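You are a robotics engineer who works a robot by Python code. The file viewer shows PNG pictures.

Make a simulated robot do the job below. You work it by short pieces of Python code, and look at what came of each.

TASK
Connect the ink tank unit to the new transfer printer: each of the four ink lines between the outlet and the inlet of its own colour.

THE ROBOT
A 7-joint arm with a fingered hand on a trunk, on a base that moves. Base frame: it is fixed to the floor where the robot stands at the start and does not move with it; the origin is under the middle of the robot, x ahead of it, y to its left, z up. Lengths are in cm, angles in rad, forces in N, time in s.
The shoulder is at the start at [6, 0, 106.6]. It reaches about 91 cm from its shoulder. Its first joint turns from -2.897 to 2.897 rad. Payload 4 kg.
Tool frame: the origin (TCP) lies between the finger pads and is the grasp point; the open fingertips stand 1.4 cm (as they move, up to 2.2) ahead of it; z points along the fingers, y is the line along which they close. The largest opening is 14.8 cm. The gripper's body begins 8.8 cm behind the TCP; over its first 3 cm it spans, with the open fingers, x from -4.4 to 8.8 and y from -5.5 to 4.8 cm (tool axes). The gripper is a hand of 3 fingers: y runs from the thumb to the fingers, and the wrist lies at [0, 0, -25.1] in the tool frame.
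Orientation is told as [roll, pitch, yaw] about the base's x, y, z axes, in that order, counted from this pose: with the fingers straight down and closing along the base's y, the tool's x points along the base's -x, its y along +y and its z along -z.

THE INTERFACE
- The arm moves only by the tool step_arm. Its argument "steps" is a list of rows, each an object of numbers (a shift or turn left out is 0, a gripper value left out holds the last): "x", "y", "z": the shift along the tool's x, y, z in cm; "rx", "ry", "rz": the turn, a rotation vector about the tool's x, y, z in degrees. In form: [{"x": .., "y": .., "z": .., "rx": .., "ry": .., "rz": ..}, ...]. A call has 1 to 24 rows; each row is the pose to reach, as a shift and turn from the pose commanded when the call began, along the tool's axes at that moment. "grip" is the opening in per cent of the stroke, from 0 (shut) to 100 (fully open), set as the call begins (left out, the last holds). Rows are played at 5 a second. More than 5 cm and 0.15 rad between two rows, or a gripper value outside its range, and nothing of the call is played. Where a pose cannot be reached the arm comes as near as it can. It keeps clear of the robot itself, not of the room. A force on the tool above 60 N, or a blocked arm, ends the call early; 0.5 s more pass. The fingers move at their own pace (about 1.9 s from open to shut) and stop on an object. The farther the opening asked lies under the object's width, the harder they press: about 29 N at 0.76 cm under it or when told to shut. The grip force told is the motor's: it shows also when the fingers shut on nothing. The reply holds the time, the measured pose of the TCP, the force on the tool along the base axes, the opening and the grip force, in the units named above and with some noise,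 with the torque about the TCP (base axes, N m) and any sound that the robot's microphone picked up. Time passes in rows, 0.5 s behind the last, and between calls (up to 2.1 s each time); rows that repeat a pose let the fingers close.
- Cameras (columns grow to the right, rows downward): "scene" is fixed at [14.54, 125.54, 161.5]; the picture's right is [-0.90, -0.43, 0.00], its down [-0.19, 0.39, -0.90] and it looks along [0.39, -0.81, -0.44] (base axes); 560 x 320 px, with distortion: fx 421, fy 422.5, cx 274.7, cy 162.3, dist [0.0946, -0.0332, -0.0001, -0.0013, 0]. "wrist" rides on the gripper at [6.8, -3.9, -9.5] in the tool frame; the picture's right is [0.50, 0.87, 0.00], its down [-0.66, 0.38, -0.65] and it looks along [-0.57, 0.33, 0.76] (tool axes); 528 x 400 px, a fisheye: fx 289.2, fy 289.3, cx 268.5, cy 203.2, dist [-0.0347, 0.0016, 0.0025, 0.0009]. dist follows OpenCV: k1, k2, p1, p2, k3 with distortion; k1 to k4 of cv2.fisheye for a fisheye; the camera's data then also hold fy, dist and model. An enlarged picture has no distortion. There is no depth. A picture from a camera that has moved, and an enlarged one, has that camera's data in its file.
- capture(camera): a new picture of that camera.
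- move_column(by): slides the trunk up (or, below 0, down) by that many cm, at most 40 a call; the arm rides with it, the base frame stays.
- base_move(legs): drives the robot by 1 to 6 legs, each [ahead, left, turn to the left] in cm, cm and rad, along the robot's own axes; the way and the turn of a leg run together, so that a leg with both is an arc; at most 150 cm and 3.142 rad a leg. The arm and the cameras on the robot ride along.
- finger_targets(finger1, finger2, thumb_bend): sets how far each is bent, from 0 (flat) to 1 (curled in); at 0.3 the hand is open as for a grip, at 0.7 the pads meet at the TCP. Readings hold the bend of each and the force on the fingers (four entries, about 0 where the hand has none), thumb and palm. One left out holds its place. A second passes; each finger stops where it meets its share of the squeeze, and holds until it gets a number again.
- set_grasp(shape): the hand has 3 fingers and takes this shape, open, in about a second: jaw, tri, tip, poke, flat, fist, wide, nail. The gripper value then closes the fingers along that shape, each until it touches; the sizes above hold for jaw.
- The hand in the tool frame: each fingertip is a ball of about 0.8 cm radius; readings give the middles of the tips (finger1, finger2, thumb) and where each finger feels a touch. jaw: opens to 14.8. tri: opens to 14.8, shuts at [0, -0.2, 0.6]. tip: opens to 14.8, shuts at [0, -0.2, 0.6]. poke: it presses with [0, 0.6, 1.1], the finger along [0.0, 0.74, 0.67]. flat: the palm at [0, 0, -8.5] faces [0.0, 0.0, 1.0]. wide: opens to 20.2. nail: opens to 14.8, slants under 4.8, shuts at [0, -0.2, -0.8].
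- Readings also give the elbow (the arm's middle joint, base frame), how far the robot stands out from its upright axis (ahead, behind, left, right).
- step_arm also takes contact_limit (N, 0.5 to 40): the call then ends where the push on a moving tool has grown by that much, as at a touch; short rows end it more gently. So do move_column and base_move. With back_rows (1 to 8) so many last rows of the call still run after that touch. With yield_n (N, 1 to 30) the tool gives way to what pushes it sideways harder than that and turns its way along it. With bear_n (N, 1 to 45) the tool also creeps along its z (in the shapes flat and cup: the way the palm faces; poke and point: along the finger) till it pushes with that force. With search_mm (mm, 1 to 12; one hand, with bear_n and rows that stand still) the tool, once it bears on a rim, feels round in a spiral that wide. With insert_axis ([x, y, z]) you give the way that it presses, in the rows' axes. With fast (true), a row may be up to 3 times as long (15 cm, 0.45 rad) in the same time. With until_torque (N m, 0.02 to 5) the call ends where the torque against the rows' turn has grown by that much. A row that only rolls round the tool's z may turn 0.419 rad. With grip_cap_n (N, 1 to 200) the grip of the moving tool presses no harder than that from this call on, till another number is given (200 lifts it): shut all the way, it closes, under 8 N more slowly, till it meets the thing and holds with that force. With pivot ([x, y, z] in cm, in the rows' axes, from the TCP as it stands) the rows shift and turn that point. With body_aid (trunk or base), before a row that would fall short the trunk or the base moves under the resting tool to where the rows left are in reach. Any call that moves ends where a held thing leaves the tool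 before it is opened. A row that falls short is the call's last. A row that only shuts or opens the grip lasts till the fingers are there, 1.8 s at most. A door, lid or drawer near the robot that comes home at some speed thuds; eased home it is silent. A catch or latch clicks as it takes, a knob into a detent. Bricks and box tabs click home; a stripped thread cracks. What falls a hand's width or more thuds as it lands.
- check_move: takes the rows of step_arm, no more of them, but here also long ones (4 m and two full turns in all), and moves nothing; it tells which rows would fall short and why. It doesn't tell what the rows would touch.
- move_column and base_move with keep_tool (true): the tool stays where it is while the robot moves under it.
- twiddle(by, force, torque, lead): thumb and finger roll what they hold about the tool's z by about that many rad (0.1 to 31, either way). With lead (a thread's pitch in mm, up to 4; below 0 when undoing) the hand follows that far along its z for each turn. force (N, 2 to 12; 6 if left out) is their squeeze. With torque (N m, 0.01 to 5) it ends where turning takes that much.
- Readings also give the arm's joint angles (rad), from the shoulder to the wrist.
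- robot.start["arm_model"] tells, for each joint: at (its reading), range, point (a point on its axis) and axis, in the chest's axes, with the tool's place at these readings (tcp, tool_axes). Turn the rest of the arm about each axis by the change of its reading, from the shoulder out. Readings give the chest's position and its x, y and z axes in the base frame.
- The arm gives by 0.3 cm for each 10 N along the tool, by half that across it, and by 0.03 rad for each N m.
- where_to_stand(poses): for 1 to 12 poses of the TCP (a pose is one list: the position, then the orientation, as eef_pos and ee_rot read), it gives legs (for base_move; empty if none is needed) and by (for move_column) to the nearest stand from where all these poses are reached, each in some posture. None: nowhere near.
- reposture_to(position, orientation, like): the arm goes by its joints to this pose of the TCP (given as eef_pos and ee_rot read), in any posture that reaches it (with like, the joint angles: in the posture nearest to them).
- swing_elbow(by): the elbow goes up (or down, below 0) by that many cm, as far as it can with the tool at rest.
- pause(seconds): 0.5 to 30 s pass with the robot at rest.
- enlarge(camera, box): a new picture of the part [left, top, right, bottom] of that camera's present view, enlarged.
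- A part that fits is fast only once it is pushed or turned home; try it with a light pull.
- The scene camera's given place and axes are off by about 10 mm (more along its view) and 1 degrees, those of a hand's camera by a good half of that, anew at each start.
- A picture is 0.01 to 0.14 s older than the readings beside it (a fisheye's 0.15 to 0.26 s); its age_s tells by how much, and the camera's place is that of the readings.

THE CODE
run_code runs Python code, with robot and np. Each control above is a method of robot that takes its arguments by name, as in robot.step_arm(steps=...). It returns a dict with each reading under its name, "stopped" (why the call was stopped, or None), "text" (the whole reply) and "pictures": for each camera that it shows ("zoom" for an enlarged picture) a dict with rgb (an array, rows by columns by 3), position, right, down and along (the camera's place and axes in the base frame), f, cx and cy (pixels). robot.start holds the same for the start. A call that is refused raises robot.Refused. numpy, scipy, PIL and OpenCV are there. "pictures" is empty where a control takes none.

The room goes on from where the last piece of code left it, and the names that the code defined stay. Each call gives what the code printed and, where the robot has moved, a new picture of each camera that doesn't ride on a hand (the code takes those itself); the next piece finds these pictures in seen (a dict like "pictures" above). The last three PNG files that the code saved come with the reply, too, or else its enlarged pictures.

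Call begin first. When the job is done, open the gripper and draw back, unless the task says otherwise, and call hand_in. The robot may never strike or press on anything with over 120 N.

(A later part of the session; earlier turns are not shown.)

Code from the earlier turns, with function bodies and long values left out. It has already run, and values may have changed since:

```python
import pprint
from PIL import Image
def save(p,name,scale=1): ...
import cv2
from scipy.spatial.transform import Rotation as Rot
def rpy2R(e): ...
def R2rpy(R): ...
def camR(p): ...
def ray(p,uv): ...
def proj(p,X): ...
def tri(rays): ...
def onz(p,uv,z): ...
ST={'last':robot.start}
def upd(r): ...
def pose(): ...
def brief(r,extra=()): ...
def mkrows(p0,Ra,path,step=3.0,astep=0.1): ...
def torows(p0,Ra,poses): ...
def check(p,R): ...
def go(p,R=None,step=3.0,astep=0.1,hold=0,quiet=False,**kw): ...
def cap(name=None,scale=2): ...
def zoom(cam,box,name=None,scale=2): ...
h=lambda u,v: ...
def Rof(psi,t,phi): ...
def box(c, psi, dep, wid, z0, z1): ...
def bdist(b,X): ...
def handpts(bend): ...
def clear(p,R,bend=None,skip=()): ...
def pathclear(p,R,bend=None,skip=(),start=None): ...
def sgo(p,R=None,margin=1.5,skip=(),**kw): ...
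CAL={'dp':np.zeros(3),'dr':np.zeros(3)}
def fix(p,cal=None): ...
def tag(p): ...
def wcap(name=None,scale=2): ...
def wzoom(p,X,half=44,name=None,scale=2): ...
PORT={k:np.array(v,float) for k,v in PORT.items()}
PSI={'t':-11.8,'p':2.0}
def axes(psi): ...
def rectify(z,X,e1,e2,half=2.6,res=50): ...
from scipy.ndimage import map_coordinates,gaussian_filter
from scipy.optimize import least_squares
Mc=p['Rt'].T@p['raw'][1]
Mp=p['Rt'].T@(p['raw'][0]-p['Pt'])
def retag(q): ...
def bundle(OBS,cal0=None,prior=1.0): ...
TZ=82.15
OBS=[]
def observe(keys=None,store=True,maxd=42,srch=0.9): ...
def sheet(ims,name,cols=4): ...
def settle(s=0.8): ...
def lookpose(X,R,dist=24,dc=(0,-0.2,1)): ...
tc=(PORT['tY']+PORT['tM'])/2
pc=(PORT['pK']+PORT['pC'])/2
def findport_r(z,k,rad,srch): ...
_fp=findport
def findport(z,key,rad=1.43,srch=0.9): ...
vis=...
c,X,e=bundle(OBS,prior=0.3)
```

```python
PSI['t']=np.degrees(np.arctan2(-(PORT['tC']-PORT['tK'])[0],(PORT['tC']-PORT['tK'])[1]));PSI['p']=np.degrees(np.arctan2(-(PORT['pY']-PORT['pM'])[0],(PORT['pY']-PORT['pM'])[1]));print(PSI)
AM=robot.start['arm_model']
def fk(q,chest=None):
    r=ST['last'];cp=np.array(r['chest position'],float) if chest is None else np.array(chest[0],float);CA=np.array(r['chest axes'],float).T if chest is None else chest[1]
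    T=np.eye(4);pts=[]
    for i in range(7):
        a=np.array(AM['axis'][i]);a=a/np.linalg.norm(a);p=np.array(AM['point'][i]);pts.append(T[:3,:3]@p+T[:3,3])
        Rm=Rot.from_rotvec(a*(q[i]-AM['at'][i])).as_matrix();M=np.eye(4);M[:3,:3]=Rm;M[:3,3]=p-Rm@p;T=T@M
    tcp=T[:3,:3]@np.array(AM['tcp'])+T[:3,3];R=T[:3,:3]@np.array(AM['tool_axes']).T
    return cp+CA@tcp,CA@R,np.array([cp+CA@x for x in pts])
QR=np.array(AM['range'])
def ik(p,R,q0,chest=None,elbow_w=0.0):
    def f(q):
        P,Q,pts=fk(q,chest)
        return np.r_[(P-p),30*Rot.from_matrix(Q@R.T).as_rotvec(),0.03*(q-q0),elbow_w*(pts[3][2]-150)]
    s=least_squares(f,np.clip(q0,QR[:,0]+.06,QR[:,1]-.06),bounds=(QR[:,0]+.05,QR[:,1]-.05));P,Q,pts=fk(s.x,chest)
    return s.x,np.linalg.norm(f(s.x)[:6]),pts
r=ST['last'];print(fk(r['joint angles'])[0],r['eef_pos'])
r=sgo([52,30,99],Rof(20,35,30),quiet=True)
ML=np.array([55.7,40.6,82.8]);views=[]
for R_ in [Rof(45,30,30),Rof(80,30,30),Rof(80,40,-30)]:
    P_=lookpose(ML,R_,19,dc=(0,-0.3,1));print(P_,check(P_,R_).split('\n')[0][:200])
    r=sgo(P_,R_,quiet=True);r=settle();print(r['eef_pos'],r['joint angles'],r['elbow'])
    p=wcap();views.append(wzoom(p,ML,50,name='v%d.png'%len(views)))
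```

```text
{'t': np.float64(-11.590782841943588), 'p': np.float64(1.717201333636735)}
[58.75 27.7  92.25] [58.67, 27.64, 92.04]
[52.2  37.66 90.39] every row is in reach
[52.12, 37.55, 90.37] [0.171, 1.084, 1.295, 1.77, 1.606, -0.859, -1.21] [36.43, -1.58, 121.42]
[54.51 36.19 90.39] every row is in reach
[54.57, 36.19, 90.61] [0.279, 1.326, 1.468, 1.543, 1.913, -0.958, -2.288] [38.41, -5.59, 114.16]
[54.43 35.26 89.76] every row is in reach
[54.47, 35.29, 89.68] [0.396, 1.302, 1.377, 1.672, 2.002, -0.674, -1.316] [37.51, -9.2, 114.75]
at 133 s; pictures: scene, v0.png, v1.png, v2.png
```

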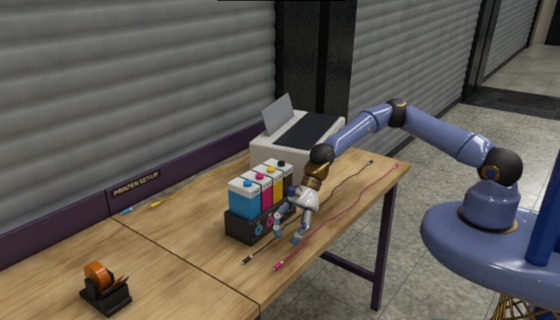

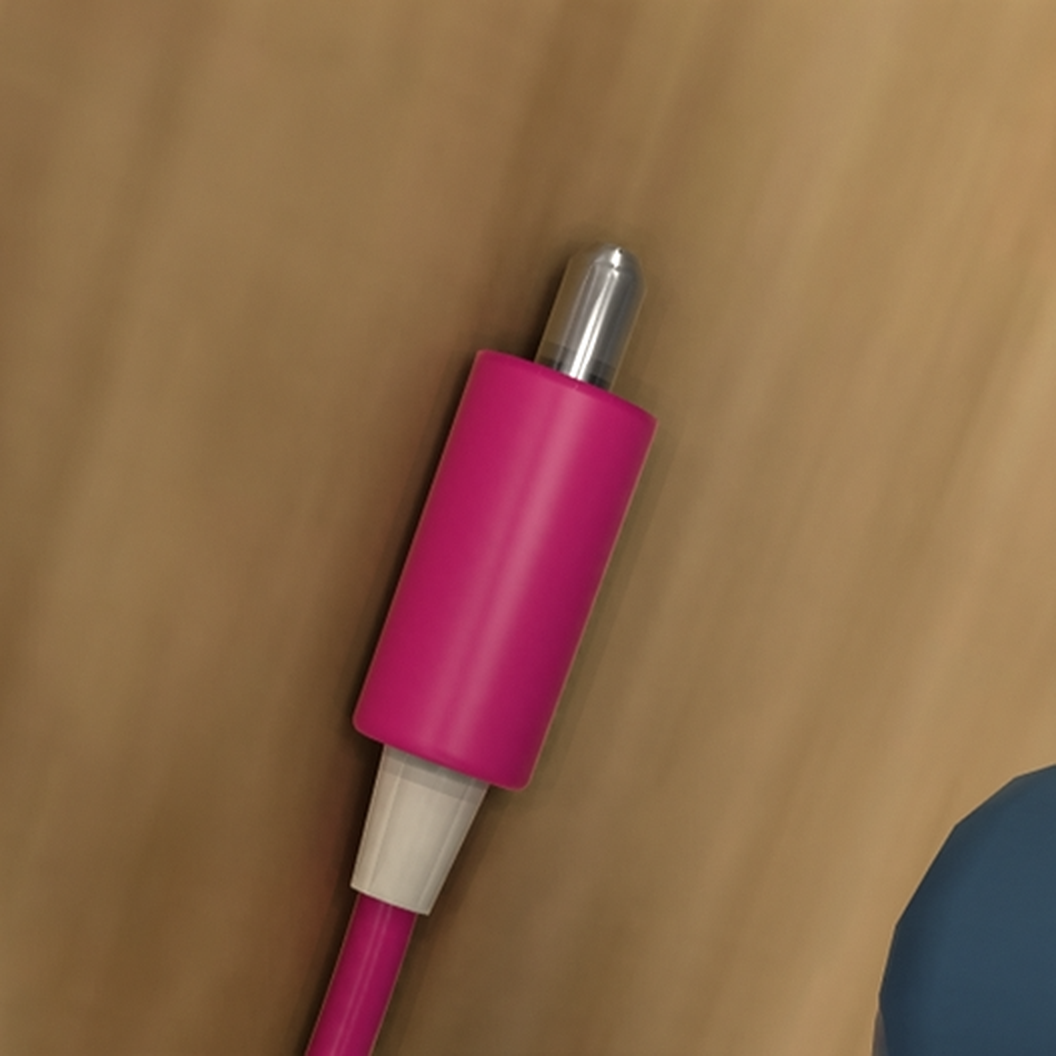

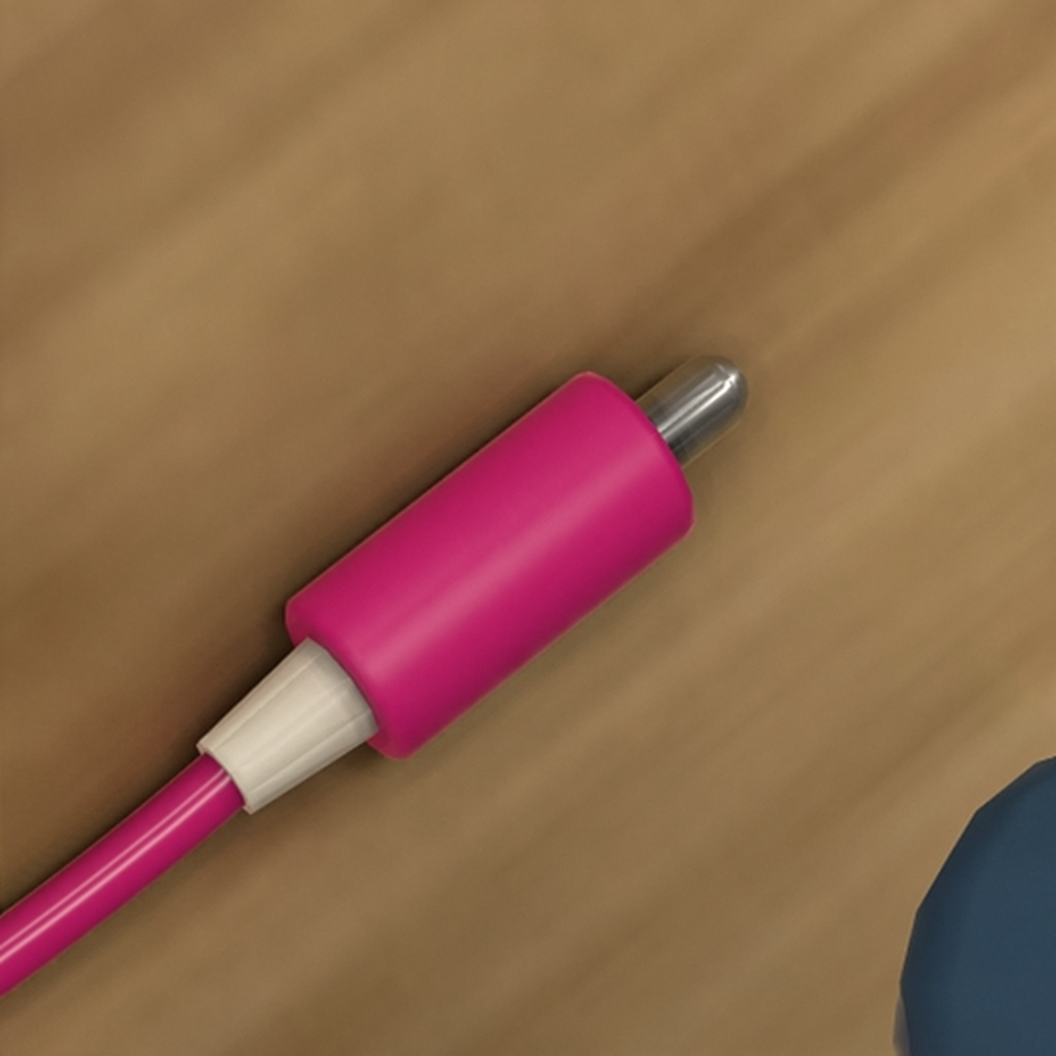

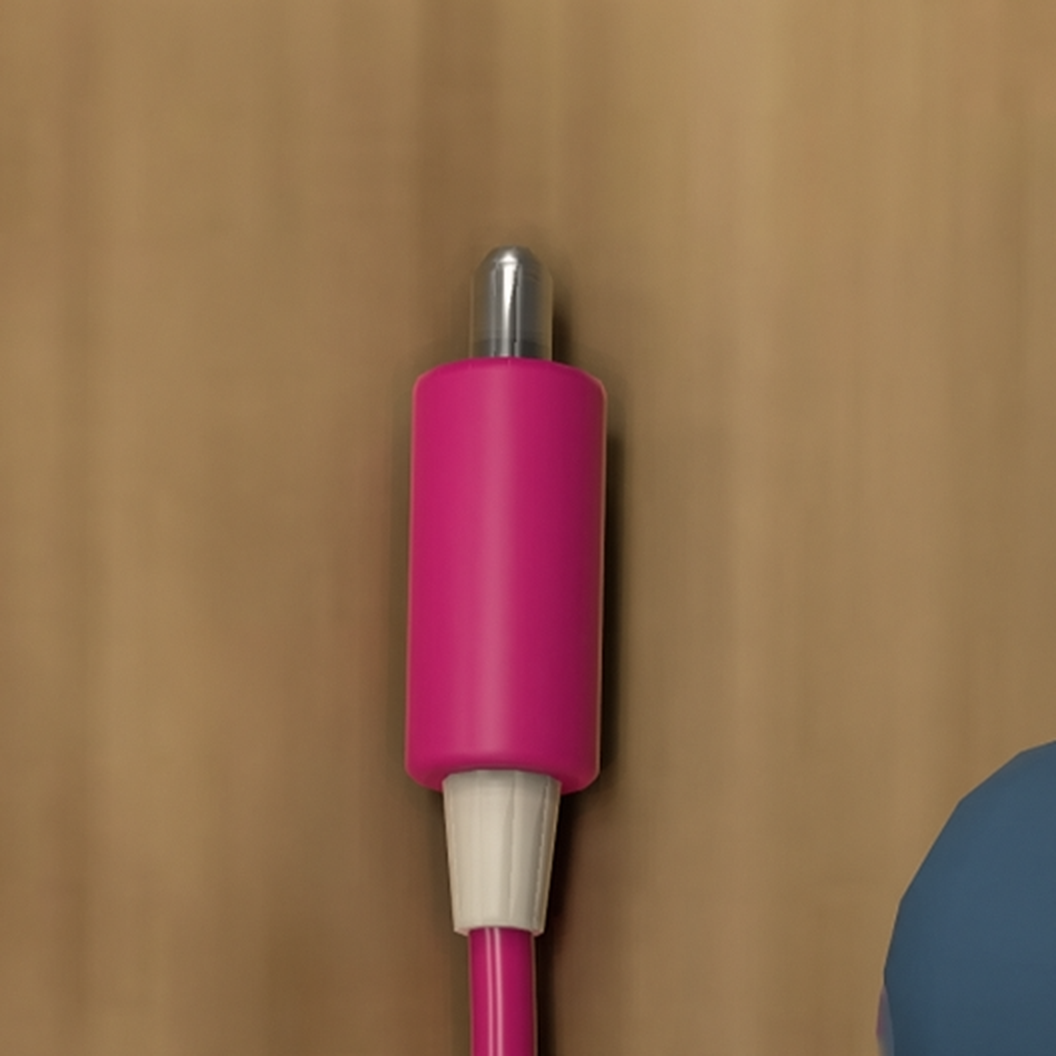

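```python
pts={'tip':[(617,245),(741,372),(511,248)],'front':[(567,386),(640,448),(510,385)],'rear':[(440,756),(344,688),(502,781)],'relief':[(391,900),(223,778),(499,931)]}
Q={}
for k,L in pts.items():
    Q[k],e=tri([ray(z,h(*uv)) for z,uv in zip(views,L)]);print(k,Q[k],e)
print('body',np.linalg.norm(Q['front']-Q['rear']),'pin',np.linalg.norm(Q['tip']-Q['front']),'relief',np.linalg.norm(Q['rear']-Q['relief']))
z=views[2];zz=Q['front'][2]
for a,b in [((409,560),(604,560)),((470,320),(553,320)),((469,1000),(536,1000))]:
    print(np.linalg.norm(onz(z,h(*a),zz)-onz(z,h(*b),zz)))
d=Q['tip']-Q['relief'];print(np.degrees(np.arctan2(d[1],d[0])),d)
```

```text
tip [56.   42.69 82.72] [0.02, 0.06, 0.05]
front [55.8  41.79 82.72] [0.0, 0.05, 0.05]
rear [55.28 39.22 82.68] [0.04, 0.08, 0.04]
relief [55.06 38.21 82.7 ] [0.03, 0.08, 0.05]
body 2.6221945164689573 pin 0.9204250779520008 relief 1.0314400863134436
1.3095182995426686
0.5567610413970593
0.45087631153237495
78.10873287467679 [0.94 4.48 0.02]
at 133 s; pictures: none, as the robot has not moved
```

```python
def ft(**kw):
    r=upd(robot.finger_targets(**kw));return r
def fshow(r): print(r['bend'],r['fingertips'],r['finger forces'],'open',r['opening'],'gf',r['gripper_force'])
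r=sgo([53,35,93],Rof(78,45,30),quiet=True);fshow(r)
fshow(ft(finger1=1.0));fshow(settle(1.0))
for b in [0.55,0.6,0.62,0.64,0.66,0.68,0.7,0.6]:
    ft(finger2=b,thumb_bend=b);r=settle(0.6);print(b,end=' ');fshow(r)
wcap('w.png');print(r['text'])
```

```text
[0.58, 0.58, 0.58] [[2.61, 1.51, 0.51], [-2.54, 1.5, 0.6], [0.04, -2.91, 0.56]] [0.0, 0.0, 0.0, 0.0, 0.0, 0.0] open 4.25 gf 0.1
[0.89, 0.58, 0.58] [[-1.77, -0.98, -2.34], [-2.54, 1.5, 0.6], [0.04, -2.91, 0.56]] [0.0, 0.1, 0.1, 0.1, 0.1, 0.1] open 2.48 gf 0.0
[1.0, 0.58, 0.36] [[-1.86, -0.99, -4.47], [-2.54, 1.5, 0.6], [0.04, -2.91, 0.56]] [0.0, 0.0, 0.1, 0.0, 0.0, 0.0] open 4.28 gf 0.0
0.55 [1.0, 0.55, 0.57] [[-1.86, -0.99, -4.47], [-3.17, 1.79, 0.53], [0.05, -2.56, -0.06]] [0.0, 0.1, 0.0, 0.0, 0.0, 0.0] open 3.56 gf 0.0
0.6 [1.0, 0.6, 0.61] [[-1.86, -0.99, -4.47], [-2.3, 1.3, 0.63], [-0.04, -1.9, -0.09]] [0.0, 0.1, 0.0, 0.1, 0.1, 0.1] open 3.36 gf 0.0
0.62 [1.0, 0.62, 0.63] [[-1.86, -0.99, -4.47], [-1.97, 1.16, 0.61], [-0.02, -1.5, -0.11]] [0.0, 0.0, 0.1, 0.0, 0.1, 0.0] open 3.34 gf 0.2
0.64 [1.0, 0.64, 0.65] [[-1.86, -0.99, -4.47], [-1.74, 1.07, 0.6], [-0.03, -1.33, -0.01]] [0.0, 0.0, 0.0, 0.0, 0.0, 0.0] open 3.41 gf 0.1
0.66 [1.0, 0.66, 0.67] [[-1.86, -0.99, -4.47], [-1.31, 0.78, 0.58], [-0.03, -0.96, -0.05]] [0.1, 0.0, 0.0, 0.0, 0.1, 0.1] open 3.41 gf 0.0
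0.68 [1.0, 0.68, 0.69] [[-1.86, -0.99, -4.47], [-0.97, 0.71, 0.57], [0.05, -0.52, -0.09]] [0.0, 0.1, 0.0, 0.0, 0.0, 0.0] open 3.43 gf 0.0
0.7 [1.0, 0.68, 0.72] [[-1.86, -0.99, -4.47], [-0.83, 0.59, 0.65], [-0.05, -0.24, 0.05]] [0.0, 0.0, 0.1, 0.0, 0.0, 0.0] open 3.52 gf 0.1
0.6 [1.0, 0.6, 0.61] [[-1.86, -0.99, -4.47], [-2.33, 1.28, 0.66], [0.03, -1.84, -0.1]] [0.0, 0.0, 0.1, 0.0, 0.1, 0.0] open 3.38 gf 0.1
time_s: 150.4
eef_pos: [52.93, 35.03, 92.95]
ee_rot: [0.458, 0.659, -1.098]
ft_force: [0.1, 0.4, 0.0]
mean force: [0.08, 0.12, -0.09]
torque: [0.01, 0.01, 0.0]
opening: 3.38
gripper_force: 0.1
shape: fingers
bend: [1.0, 0.6, 0.61]
finger forces: [0.0, 0.0, 0.1, 0.0, 0.1, 0.0]
fingertips: [[-1.86, -0.99, -4.47], [-2.33, 1.28, 0.66], [0.03, -1.84, -0.1]]
joint angles: [0.49, 1.381, 1.527, 1.789, 1.836, -0.709, -2.211]
elbow: [36.78, -12.38, 112.61]
trunk travel left (down, up): [-50.1, 8.9]
robot x, y, heading: [-0.1, -0.13, 0.004]
stands out: [58.2, 28.5, 36.0, 26.1]
chest position: [0.12, -0.04, 106.36]
chest axes: [[1.0, 0.0, -0.0001], [0.0, 1.0, -0.0001], [0.0001, 0.0001, 1.0]]
at 150 s; pictures: scene, w.png
```

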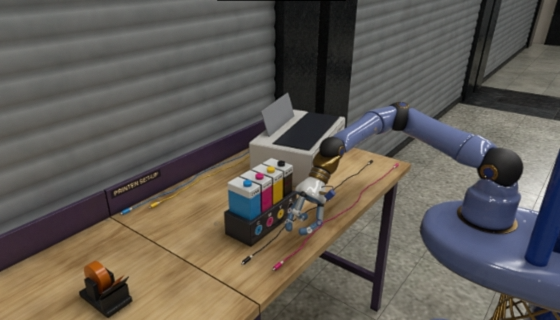

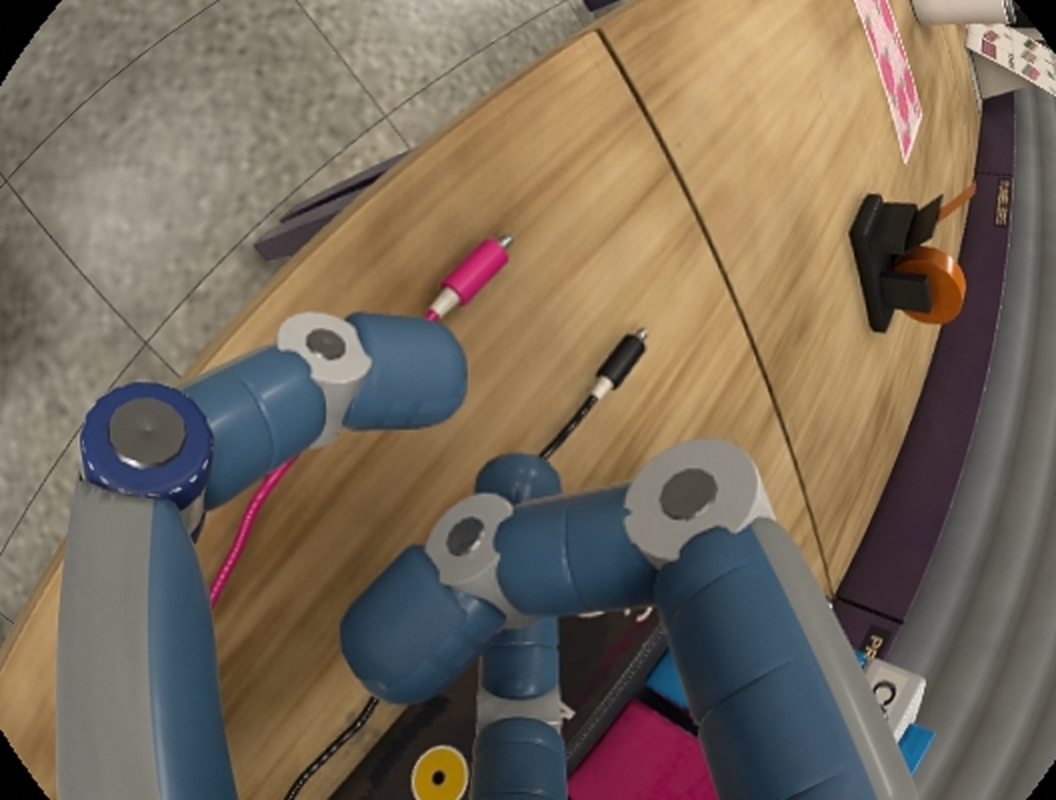

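```python
TZ=82.05;PZ=82.70;PR=0.655;PL=2.62;PIN=0.92
def perp(a):
    u=np.cross(a,[0,0,1.]);
    if np.linalg.norm(u)<.2:u=np.cross(a,[1.,0,0])
    u/=np.linalg.norm(u);return u,np.cross(u,a)
TH=np.linspace(0,2*np.pi,48,endpoint=False)
def rings(c,a,prof):
    u,v=perp(a);return np.vstack([c+a*s+rr*(np.cos(TH)[:,None]*u+np.sin(TH)[:,None]*v) for s,rr in prof])
BODY=[(-PL/2,PR-.09),(-PL/2+.03,PR-.03),(-PL/2+.09,PR),(PL/2-.09,PR),(PL/2-.03,PR-.03),(PL/2,PR-.09)]
PINP=[(PL/2,.277),(PL/2+PIN-.27,.277),(PL/2+PIN-.08,.19),(PL/2+PIN,.08)]
RELP=[(-PL/2,.39),(-PL/2-1.03,.29)]
def hull(z,c,a,prof):
    X=rings(c,a,prof);uv=proj(z,X);i=cv2.convexHull(uv.astype(np.float32),returnPoints=False).ravel();return uv[i],i
def overlay(z,c,a,pts=None,scale=2):
    im=cv2.resize(np.asarray(z['rgb']).astype(np.uint8),None,fx=scale,fy=scale,interpolation=cv2.INTER_CUBIC)
    for prof in (BODY,PINP,RELP):
        H,_=hull(z,c,a,prof);cv2.polylines(im,[np.round(((H+.5)*scale-.5)*16).astype(np.int32)],True,(0,255,0),1,cv2.LINE_AA,4)
    if pts is not None:
        for u in pts: cv2.circle(im,tuple(np.round((u+.5)*scale-.5).astype(int).tolist()),2,(255,255,255),-1)
    return im
def colscore(rgb,col):
    f=np.asarray(rgb).astype(float)+4;R_,G_,B_=f[...,0],f[...,1],f[...,2];S=R_+G_+B_
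    if col=='M': s=((R_+B_-2*G_)/S-0.22)/0.15
    if col=='C': s=((B_-R_)/S-0.2)/0.2
    if col=='Y': s=((R_+G_-2*B_)/S-0.62)/0.15
    if col=='K': s=((B_-R_)/S+0.085)/0.06-np.maximum(0,S/3-110)/20
    return np.clip(s,-1,1)
def fingermask(z,grow=0.2):
    r=ST['last'];m=np.zeros(z['rgb'].shape[:2],np.uint8);H=handpts(r['bend'])[5:].copy()
    for i in range(3):
        sh=np.array(r['fingertips'][i])-H[6*i,:3];H[6*i:6*i+2,:3]+=sh;H[6*i,3]=0.9
    near=np.argsort([np.linalg.norm(H[6*i,:3]-Mp) for i in range(3)])
    for i in near[:2]:
        for j in range(5):
            for s in np.linspace(0,1,4):
                q=H[6*i+j]*(1-s)+H[6*i+j+1]*s;X=z['Pt']+z['Rt']@q[:3];d=(X-z['position'])@z['along']
                if d<2: continue
                u=proj(z,[X])[0];cv2.circle(m,(int(u[0]),int(u[1])),int(z['f']*(q[3]+grow)/d),1,-1)
    return m
def dirof(psi,el): 
    psi,el=np.radians([psi,el]);return np.array([np.cos(psi)*np.cos(el),np.sin(psi)*np.cos(el),np.sin(el)])
def angs(a): return np.degrees([np.arctan2(a[1],a[0]),np.arcsin(a[2])])
def fitplug(z,col,c0,a0,sig=(1,1,0.01,20,0.2),piv=0.0,mask=None,name=None,ranges=(26,14,8,5),up=None):
    # sig: along, lateral, up (cm), yaw, pitch (deg); about the point piv along the axis
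    sc=gaussian_filter(colscore(z['rgb'],col),1.0);Hh,Ww=sc.shape
    u,v=perp(a0)
    if up is not None: u=np.cross(a0,up);u/=np.linalg.norm(u);v=np.cross(u,a0)
    def par(x):
        a=a0+u*np.tan(np.radians(x[3]))+v*np.tan(np.radians(x[4]));a=a/np.linalg.norm(a)
        return c0+a0*(piv+x[0])+u*x[1]+v*x[2]-a*piv,a
    x=np.zeros(5);sig=np.array(sig,float)
    for rg in ranges:
        c,a=par(x);H,idx=hull(z,c,a,BODY);S=[];cen=H.mean(0)
        ex=np.zeros((Hh,Ww),np.uint8)
        for prof in (PINP,RELP): cv2.fillConvexPoly(ex,np.round(hull(z,c,a,prof)[0]).astype(np.int32),1)
        ex=cv2.dilate(ex,np.ones((9,9),np.uint8))
        if mask is not None: ex=ex|mask
        nxt=0;acc=0
        for i in range(len(H)):
            j=(i+1)%len(H);L=np.linalg.norm(H[j]-H[i])
            while nxt<acc+L:
                t=(nxt-acc)/L;nxt+=4;pt=H[i]*(1-t)+H[j]*t;n=np.array([H[j][1]-H[i][1],H[i][0]-H[j][0]])/L
                if n@(pt-cen)<0:n=-n
                if not(3<pt[0]<Ww-4 and 3<pt[1]<Hh-4) or ex[int(pt[1]),int(pt[0])]:continue
                s=np.arange(-rg-3,rg+3.01,.5);pr=map_coordinates(sc,[pt[1]+n[1]*s,pt[0]+n[0]*s],order=1,mode='nearest')
                cs=np.cumsum(pr);k=cs.argmax()
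                if k<5 or k>len(s)-6 or pr[k-5]-pr[k+5]<0.7:continue
                S.append((idx[i],idx[j],t,n,pt+n*(s[k]+.25)))
            acc+=L
        if len(S)<8: print('few edge points',len(S));E=None;e=np.array([9.]);break
        I=np.array([s[0] for s in S]);J=np.array([s[1] for s in S]);T=np.array([s[2] for s in S])[:,None];N=np.array([s[3] for s in S]);E=np.array([s[4] for s in S])
        def er(x):
            uv=proj(z,rings(*par(x),BODY));return ((uv[I]*(1-T)+uv[J]*T-E)*N).sum(1)
        def rs(x):
            e=er(x);e=np.sign(e)*np.sqrt(2*(np.sqrt(1+e*e)-1));return np.r_[e/4,x/sig]
        x=least_squares(rs,x,x_scale=sig).x;e=er(x)
    c,a=par(x)
    if name: Image.fromarray(overlay(z,c,a,E)).save(name)
    print('fit',c,angs(a),'dx',x,'n',len(S),'med',round(float(np.median(np.abs(e))),2))
    return c,a
def fine(p,R,n=3,tol=0.04,**kw):
    for i in range(n):
        P,Q=pose()
        if np.linalg.norm(P-p)<tol and Rot.from_matrix(Q.T@R).magnitude()<0.004: break
        r=go(p,R,quiet=True,hold=2,**kw)
        if r['stopped']:break
    return ST['last']
PINCH=np.array([0,0.85,0.6]);TILT=42
def pinchpose(c,psi,t=None,back=0.3):
    R=Rof(psi,TILT if t is None else t,-90);return c-back*dirof(psi,0)-R@PINCH,R
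cM=(Q['front']+Q['rear'])/2;aM=dirof(78.1,0)
for i,z in enumerate(views): fitplug(z,'M',cM,aM)
upd(robot.set_grasp(shape='tip'))
r=go(pose()[0]+[-3,0,6],grip=30,quiet=True)
P_,R_=pinchpose(cM,78.1)
r=sgo(P_+[0,0,10],R_);fshow(ft(thumb_bend=1.0));settle(0.7);ft(finger1=0.6,finger2=0.6);fshow(settle(0.6))
print(clear(P_,R_),clear(P_,R_,skip=('table',)))
r=sgo(P_+[0,0,3],R_);r=settle();print(r['joint angles'],r['elbow'])
p=wcap('w.png');z=wzoom(p,cM,60);cM,aM=fitplug(z,'M',cM,aM,mask=fingermask(z),name='a.png')
```

```text
fit [55.53 40.52 82.7 ] [77.86  0.  ] dx [ 0.02 -0.01  0.    0.24  0.  ] n 116 med 0.26
fit [55.51 40.42 82.7 ] [77.96  0.  ] dx [-0.08 -0.02 -0.    0.14  0.  ] n 113 med 0.71
fit [55.52 40.56 82.7 ] [78.04  0.  ] dx [ 0.06 -0.03 -0.    0.06  0.  ] n 118 med 0.75
t 157.4 pos [55.56, 40.35, 93.9] rot [-0.736, 0.002, 2.933] F [-0.2, -0.5, -0.5] open 4.28 gf 0.2 stop None
[0.58, 0.58, 1.0] [[2.61, 1.5, 0.6], [-2.56, 1.53, 0.63], [0.0, 2.81, -3.7]] [0.0, 0.1, 0.0, 0.0, 0.0, 0.0] open 3.72 gf 0.0
[0.6, 0.6, 1.0] [[2.29, 1.24, 0.55], [-2.31, 1.31, 0.58], [0.0, 2.79, -3.81]] [0.0, 0.0, 0.0, 0.0, 0.0, 0.0] open 3.73 gf 0.0
(-0.59, 'table', 5) (3.56, 'bottles', 4)
t 162.0 pos [55.44, 40.48, 86.71] rot [-0.733, -0.002, 2.937] F [0.3, 0.3, 0.7] open 3.73 gf 0.1 stop None
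[0.201, 1.22, 1.141, 1.564, 2.201, -0.459, -0.337] [38.17, -3.24, 116.35]
fit [55.55 40.47 82.7 ] [77.61  0.  ] dx [-0.03  0.02  0.    0.49  0.  ] n 62 med 0.18
at 163 s; pictures: scene, w.png, a.png
```

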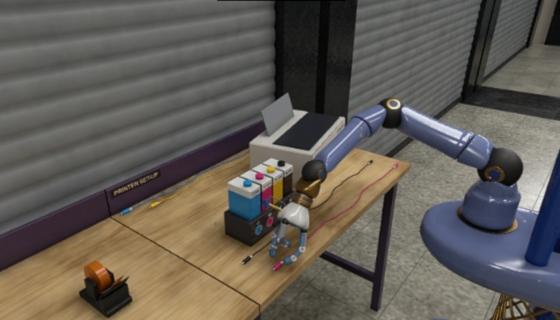

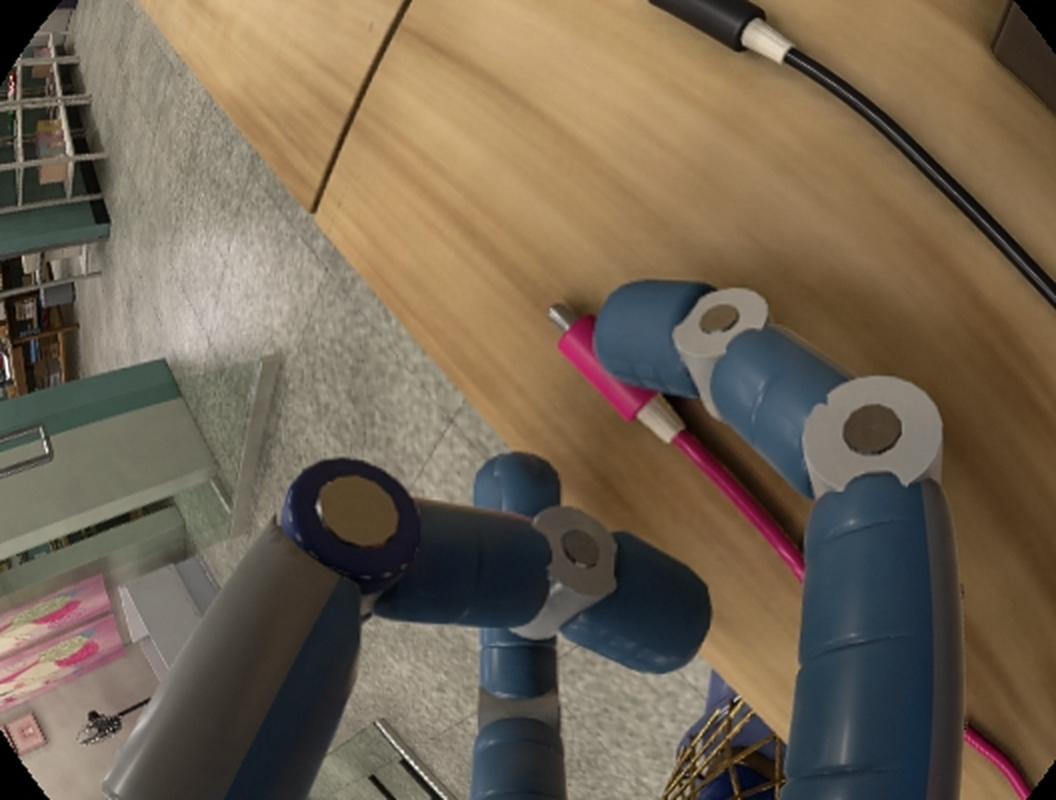

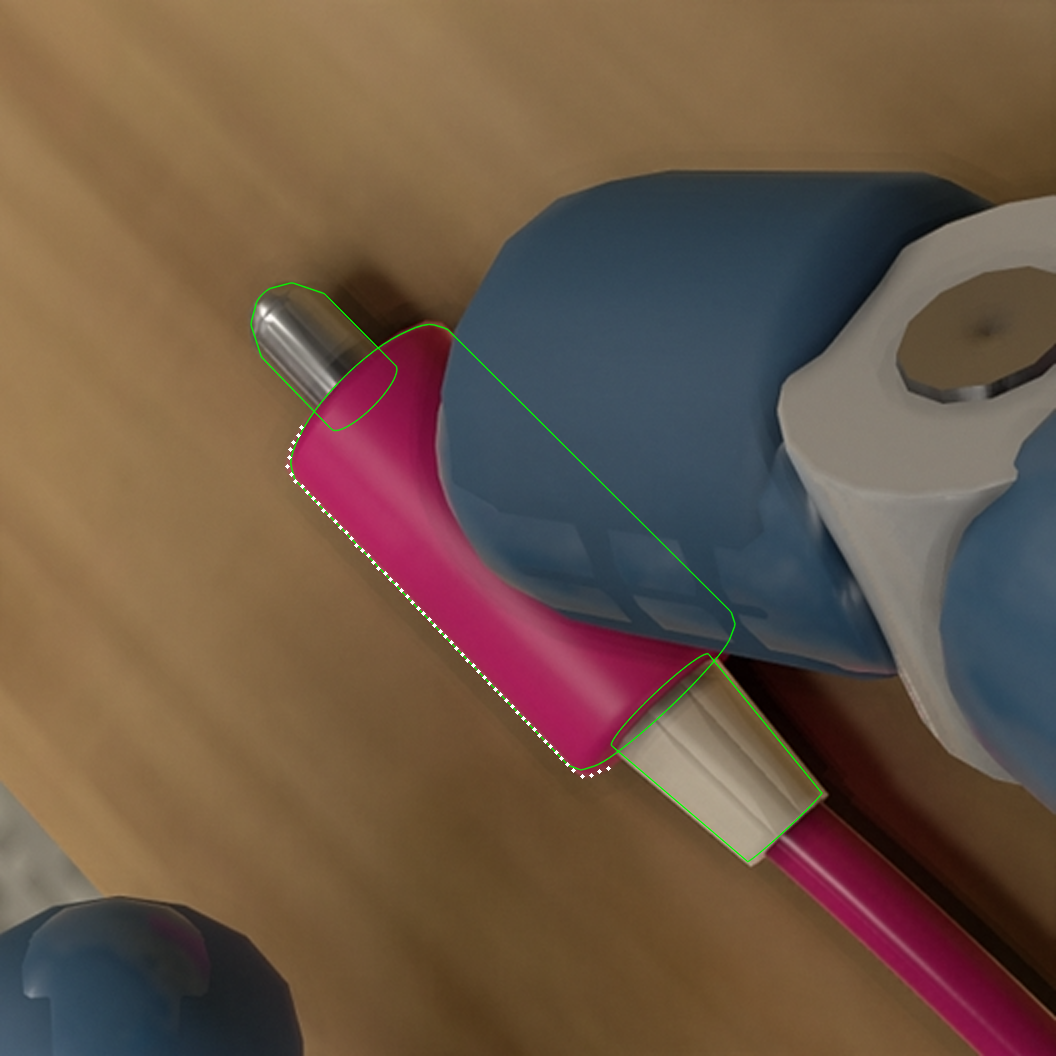

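```python
def tipsW():
    P,R=pose();return P+np.array(ST['last']['fingertips'])@R.T
def rel(d,n=1,hold=0,**kw):
    P,R=pose();d=np.array(d,float)
    rows=torows(P,R,[(P+d*(i+1)/n,R) for i in range(n)]);rows+=[rows[-1]]*hold
    return upd(robot.step_arm(steps=rows,**kw))
P_,R_=pinchpose(cM,77.9)
fine(P_+[0,0,1.0],R_);ft(finger1=0.625,finger2=0.625);r=settle(0.5);brief(r);print(tipsW())
r=rel([0,0,-1.1],n=11,contact_limit=2.0);print(r['text'])
r=settle(0.5);print(r['mean force'],r['finger forces'],r['eef_pos']);print(tipsW())
p=wcap();z=wzoom(p,cM,60);fitplug(z,'M',cM,aM,mask=fingermask(z),name='a.png')
def szoom(X,half=47,name=None):
    p=robot.capture(camera='scene')['pictures']['scene'];u=proj(p,[X])[0];hv=half*320/560
    u=np.clip(u,[half,hv],[560-half,320-hv])
    return zoom('scene',[u[0]-half,u[1]-hv,u[0]+half,u[1]+hv],name)
szoom(cM+[0,0,2],name='b.png');
```

```text
t 166.3 pos [55.44, 40.47, 84.56] rot [-0.733, -0.003, 2.935] F [0.7, -0.4, -1.3] open 3.69 gf 0.1 stop None
[[57.26 39.69 83.4 ]
 [53.39 40.42 83.37]
 [54.47 35.81 85.55]]
time_s: 168.3
eef_pos: [55.52, 40.54, 84.07]
ee_rot: [-0.733, -0.004, 2.937]
ft_force: [0.4, 0.4, 3.0]
torque: [0.01, 0.0, 0.01]
opening: 3.58
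gripper_force: 1.8
shape: fingers
bend: [0.62, 0.62, 1.0]
finger forces: [1.9, 0.9, 0.1, 0.0, 0.0, 0.1]
fingertips: [[1.89, 1.14, 0.52], [-1.85, 1.1, 0.57], [0.0, 2.87, -3.92]]
touch: [[1.51, 1.48, 1.46], [-1.67, 1.4, 1.58], -]
joint angles: [0.185, 1.258, 1.108, 1.555, 2.173, -0.422, -0.337]
elbow: [38.5, -2.83, 115.27]
joints allow a turn about the tool's z of: [3.84, -2.793]
trunk travel left (down, up): [-50.0, 9.0]
robot x, y, heading: [-0.1, -0.13, 0.004]
stands out: [63.8, 28.5, 41.8, 26.1]
chest position: [0.11, -0.05, 106.36]
chest axes: [[1.0, 0.0001, 0.0001], [-0.0001, 1.0, 0.0], [-0.0001, 0.0, 1.0]]
stopped in row 8: the force on the tool changed by as much as was asked; the commanded pose now lies on the row's line, as far along as the tool got
[-0.59, -0.64, 2.63] [2.1, 0.6, 0.1, 0.0, 0.0, 0.0] [55.5, 40.5, 84.09]
[[57.33 39.65 82.96]
 [53.47 40.32 82.91]
 [54.53 35.89 85.  ]]
fit [55.62 40.52 82.7 ] [77.02  0.01] dx [0.06 0.05 0.   0.59 0.  ] n 100 med 0.29
at 169 s; pictures: scene, a.png, b.png
```

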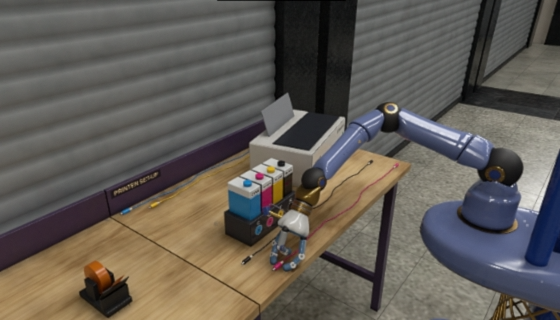

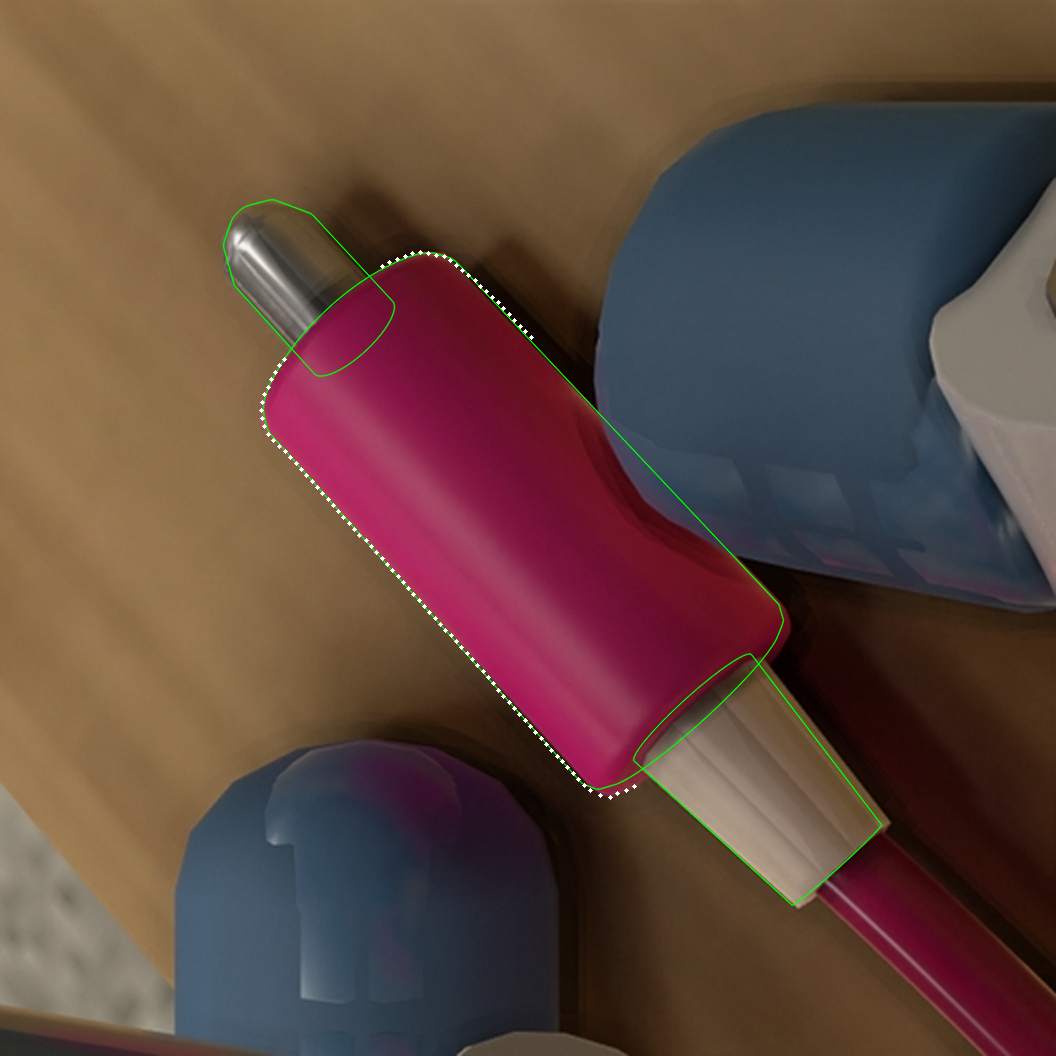

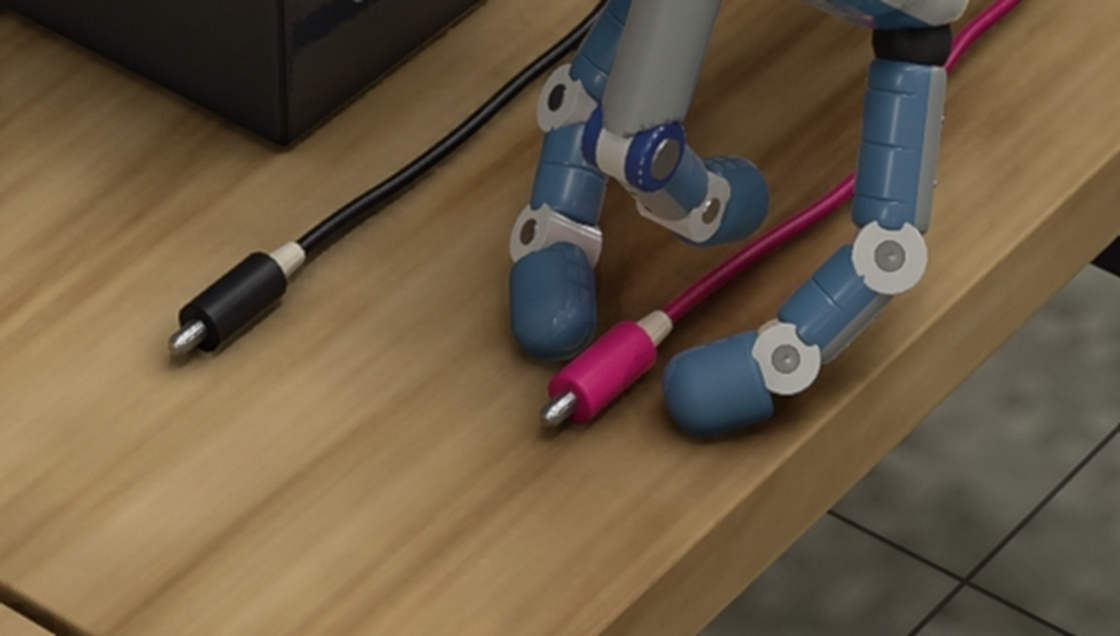

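```python
r=ft(finger1=0.70,finger2=0.70);print(r['text'])
r=settle(0.5);print(r['mean force'],r.get('touch'));fshow(r);print(tipsW())
p=wcap();z=wzoom(p,cM,60);c1,a1=fitplug(z,'M',cM,aM,mask=fingermask(z),name='a.png')
szoom(cM+[0,0,2],name='b.png');
```

```text
time_s: 170.1
eef_pos: [55.5, 40.51, 84.08]
ee_rot: [-0.731, -0.003, 2.937]
ft_force: [-0.3, 0.3, 0.9]
mean force: [-0.23, -0.38, 0.85]
torque: [0.02, 0.01, -0.01]
opening: 4.09
gripper_force: 5.7
shape: fingers
bend: [0.64, 0.71, 1.0]
finger forces: [5.8, 5.2, 0.0, 0.0, 0.0, 0.0]
fingertips: [[1.56, 0.59, 1.0], [-0.62, 0.16, 0.51], [-0.04, 2.95, -3.88]]
touch: [[0.91, 0.7, 1.17], [-0.14, 0.54, 1.35], -]
joint angles: [0.187, 1.258, 1.107, 1.557, 2.171, -0.421, -0.335]
elbow: [38.6, -2.89, 115.36]
trunk travel left (down, up): [-50.0, 9.0]
robot x, y, heading: [-0.1, -0.13, 0.004]
stands out: [63.8, 28.5, 42.1, 26.1]
chest position: [0.11, -0.04, 106.36]
chest axes: [[1.0, 0.0, 0.0], [0.0, 1.0, 0.0], [0.0, 0.0, 1.0]]
[-0.17, 0.48, 1.66] [[1.01, 0.76, 1.09], [-0.28, 0.58, 1.27], None]
[0.64, 0.71, 1.0] [[1.56, 0.59, 1.0], [-0.64, 0.24, 0.53], [0.01, 2.97, -3.84]] [5.1, 5.1, 0.0, 0.0, 0.0, 0.0] open 4.09 gf 5.4
[[57.06 40.42 82.95]
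 [54.9  40.81 83.54]
 [54.53 35.83 84.96]]
fit [55.85 40.58 82.7 ] [76.98  0.  ] dx [ 0.17  0.27 -0.    0.63 -0.  ] n 37 med 0.23
at 171 s; pictures: scene, a.png, b.png
```

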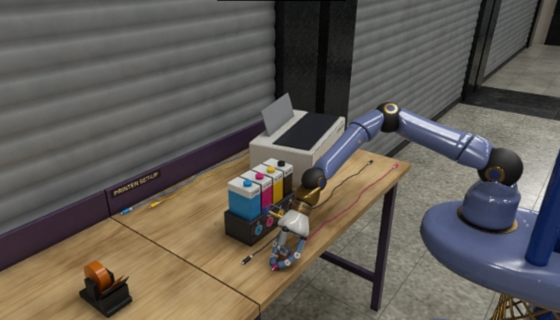

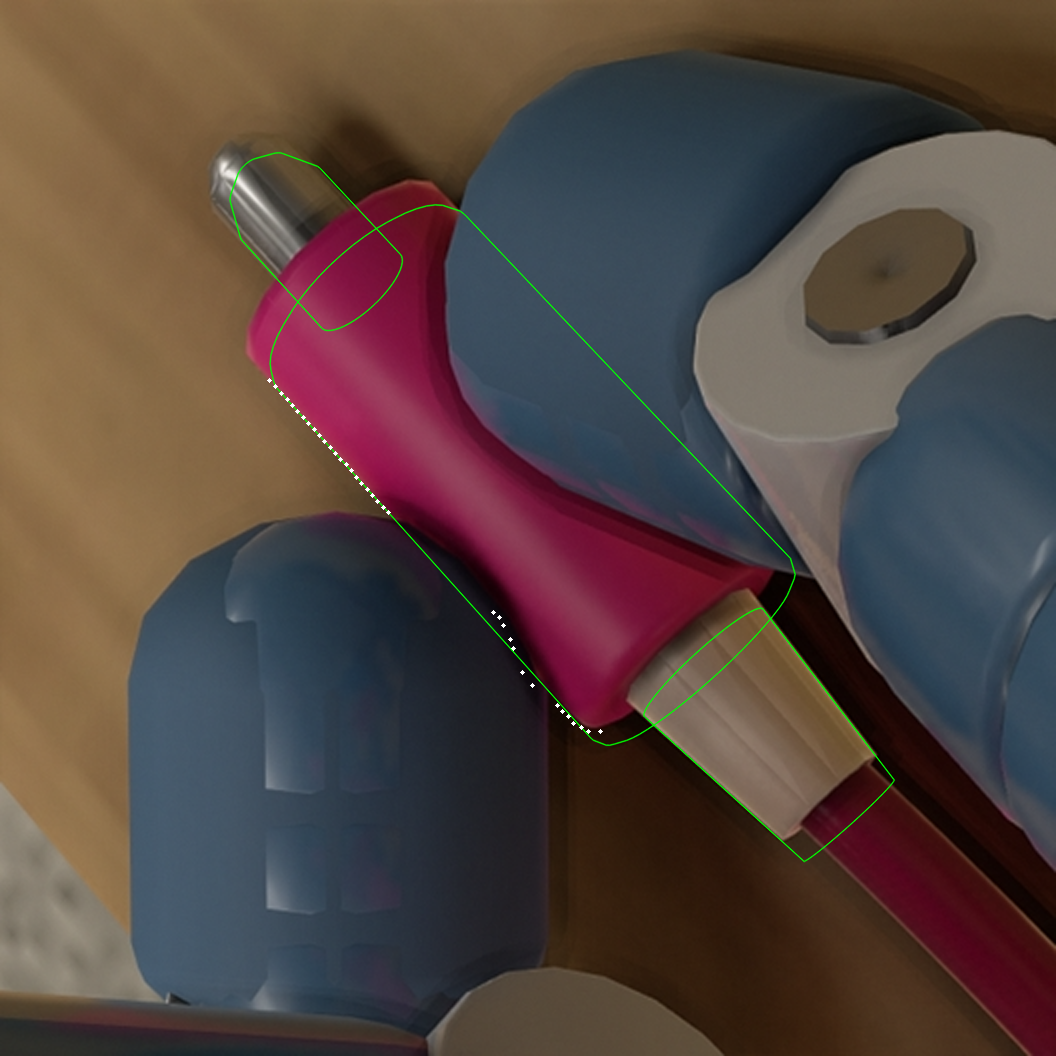

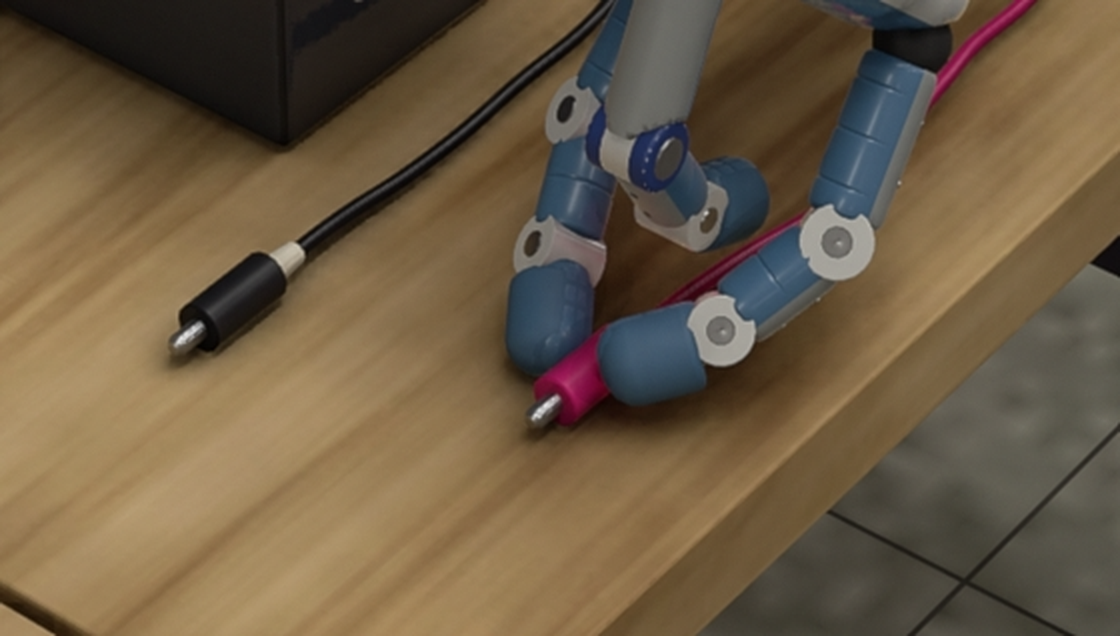

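```python
def tshow(r): print(r['bend'],r['fingertips'][:2],'ff',r['finger forces'][:2],'gf',r['gripper_force'],r.get('touch'),r.get('mean force'),r['stopped'])
r=rel([0,0,1.0],n=4,hold=2);tshow(r)
ims=[]
def snap(X=None,half=60):
    P,R=pose();p=wcap();z=wzoom(p,P+R@np.array([0,0.3,0.9]) if X is None else X,half);return z
ims.append(snap()['rgb'])
for b in [0.72,0.74,0.76]:
    ft(finger1=b,finger2=b);r=settle(0.5);print(b,end=' ');tshow(r);ims.append(snap()['rgb'])
sheet(ims,'a.png',2)
szoom(cM+[0,0,2],name='b.png');
```

```text
[0.64, 0.7, 1.0] [[1.59, 0.46, 0.96], [-0.5, 0.66, 0.46]] ff [4.5, 4.8] gf 4.6 [[0.94, 0.66, 1.12], [-0.1, 1.04, 1.28], None] [-0.36, 0.36, -0.15] None
0.72 [0.7, 0.73, 1.0] [[0.45, 0.67, 0.47], [-0.42, -0.22, 0.27]] ff [0.1, 0.0] gf 0.1 None [0.21, -0.36, -0.27] None
0.74 [0.71, 0.74, 1.0] [[0.52, 0.46, 0.38], [-0.28, -0.3, 0.08]] ff [0.1, 0.0] gf 0.1 None [-0.16, 0.13, -0.28] None
0.76 [0.72, 0.75, 1.0] [[0.46, 0.35, 0.3], [-0.34, -0.52, -0.07]] ff [0.1, 0.0] gf 0.0 None [0.18, -0.2, -0.19] None
at 177 s; pictures: scene, a.png, b.png
```

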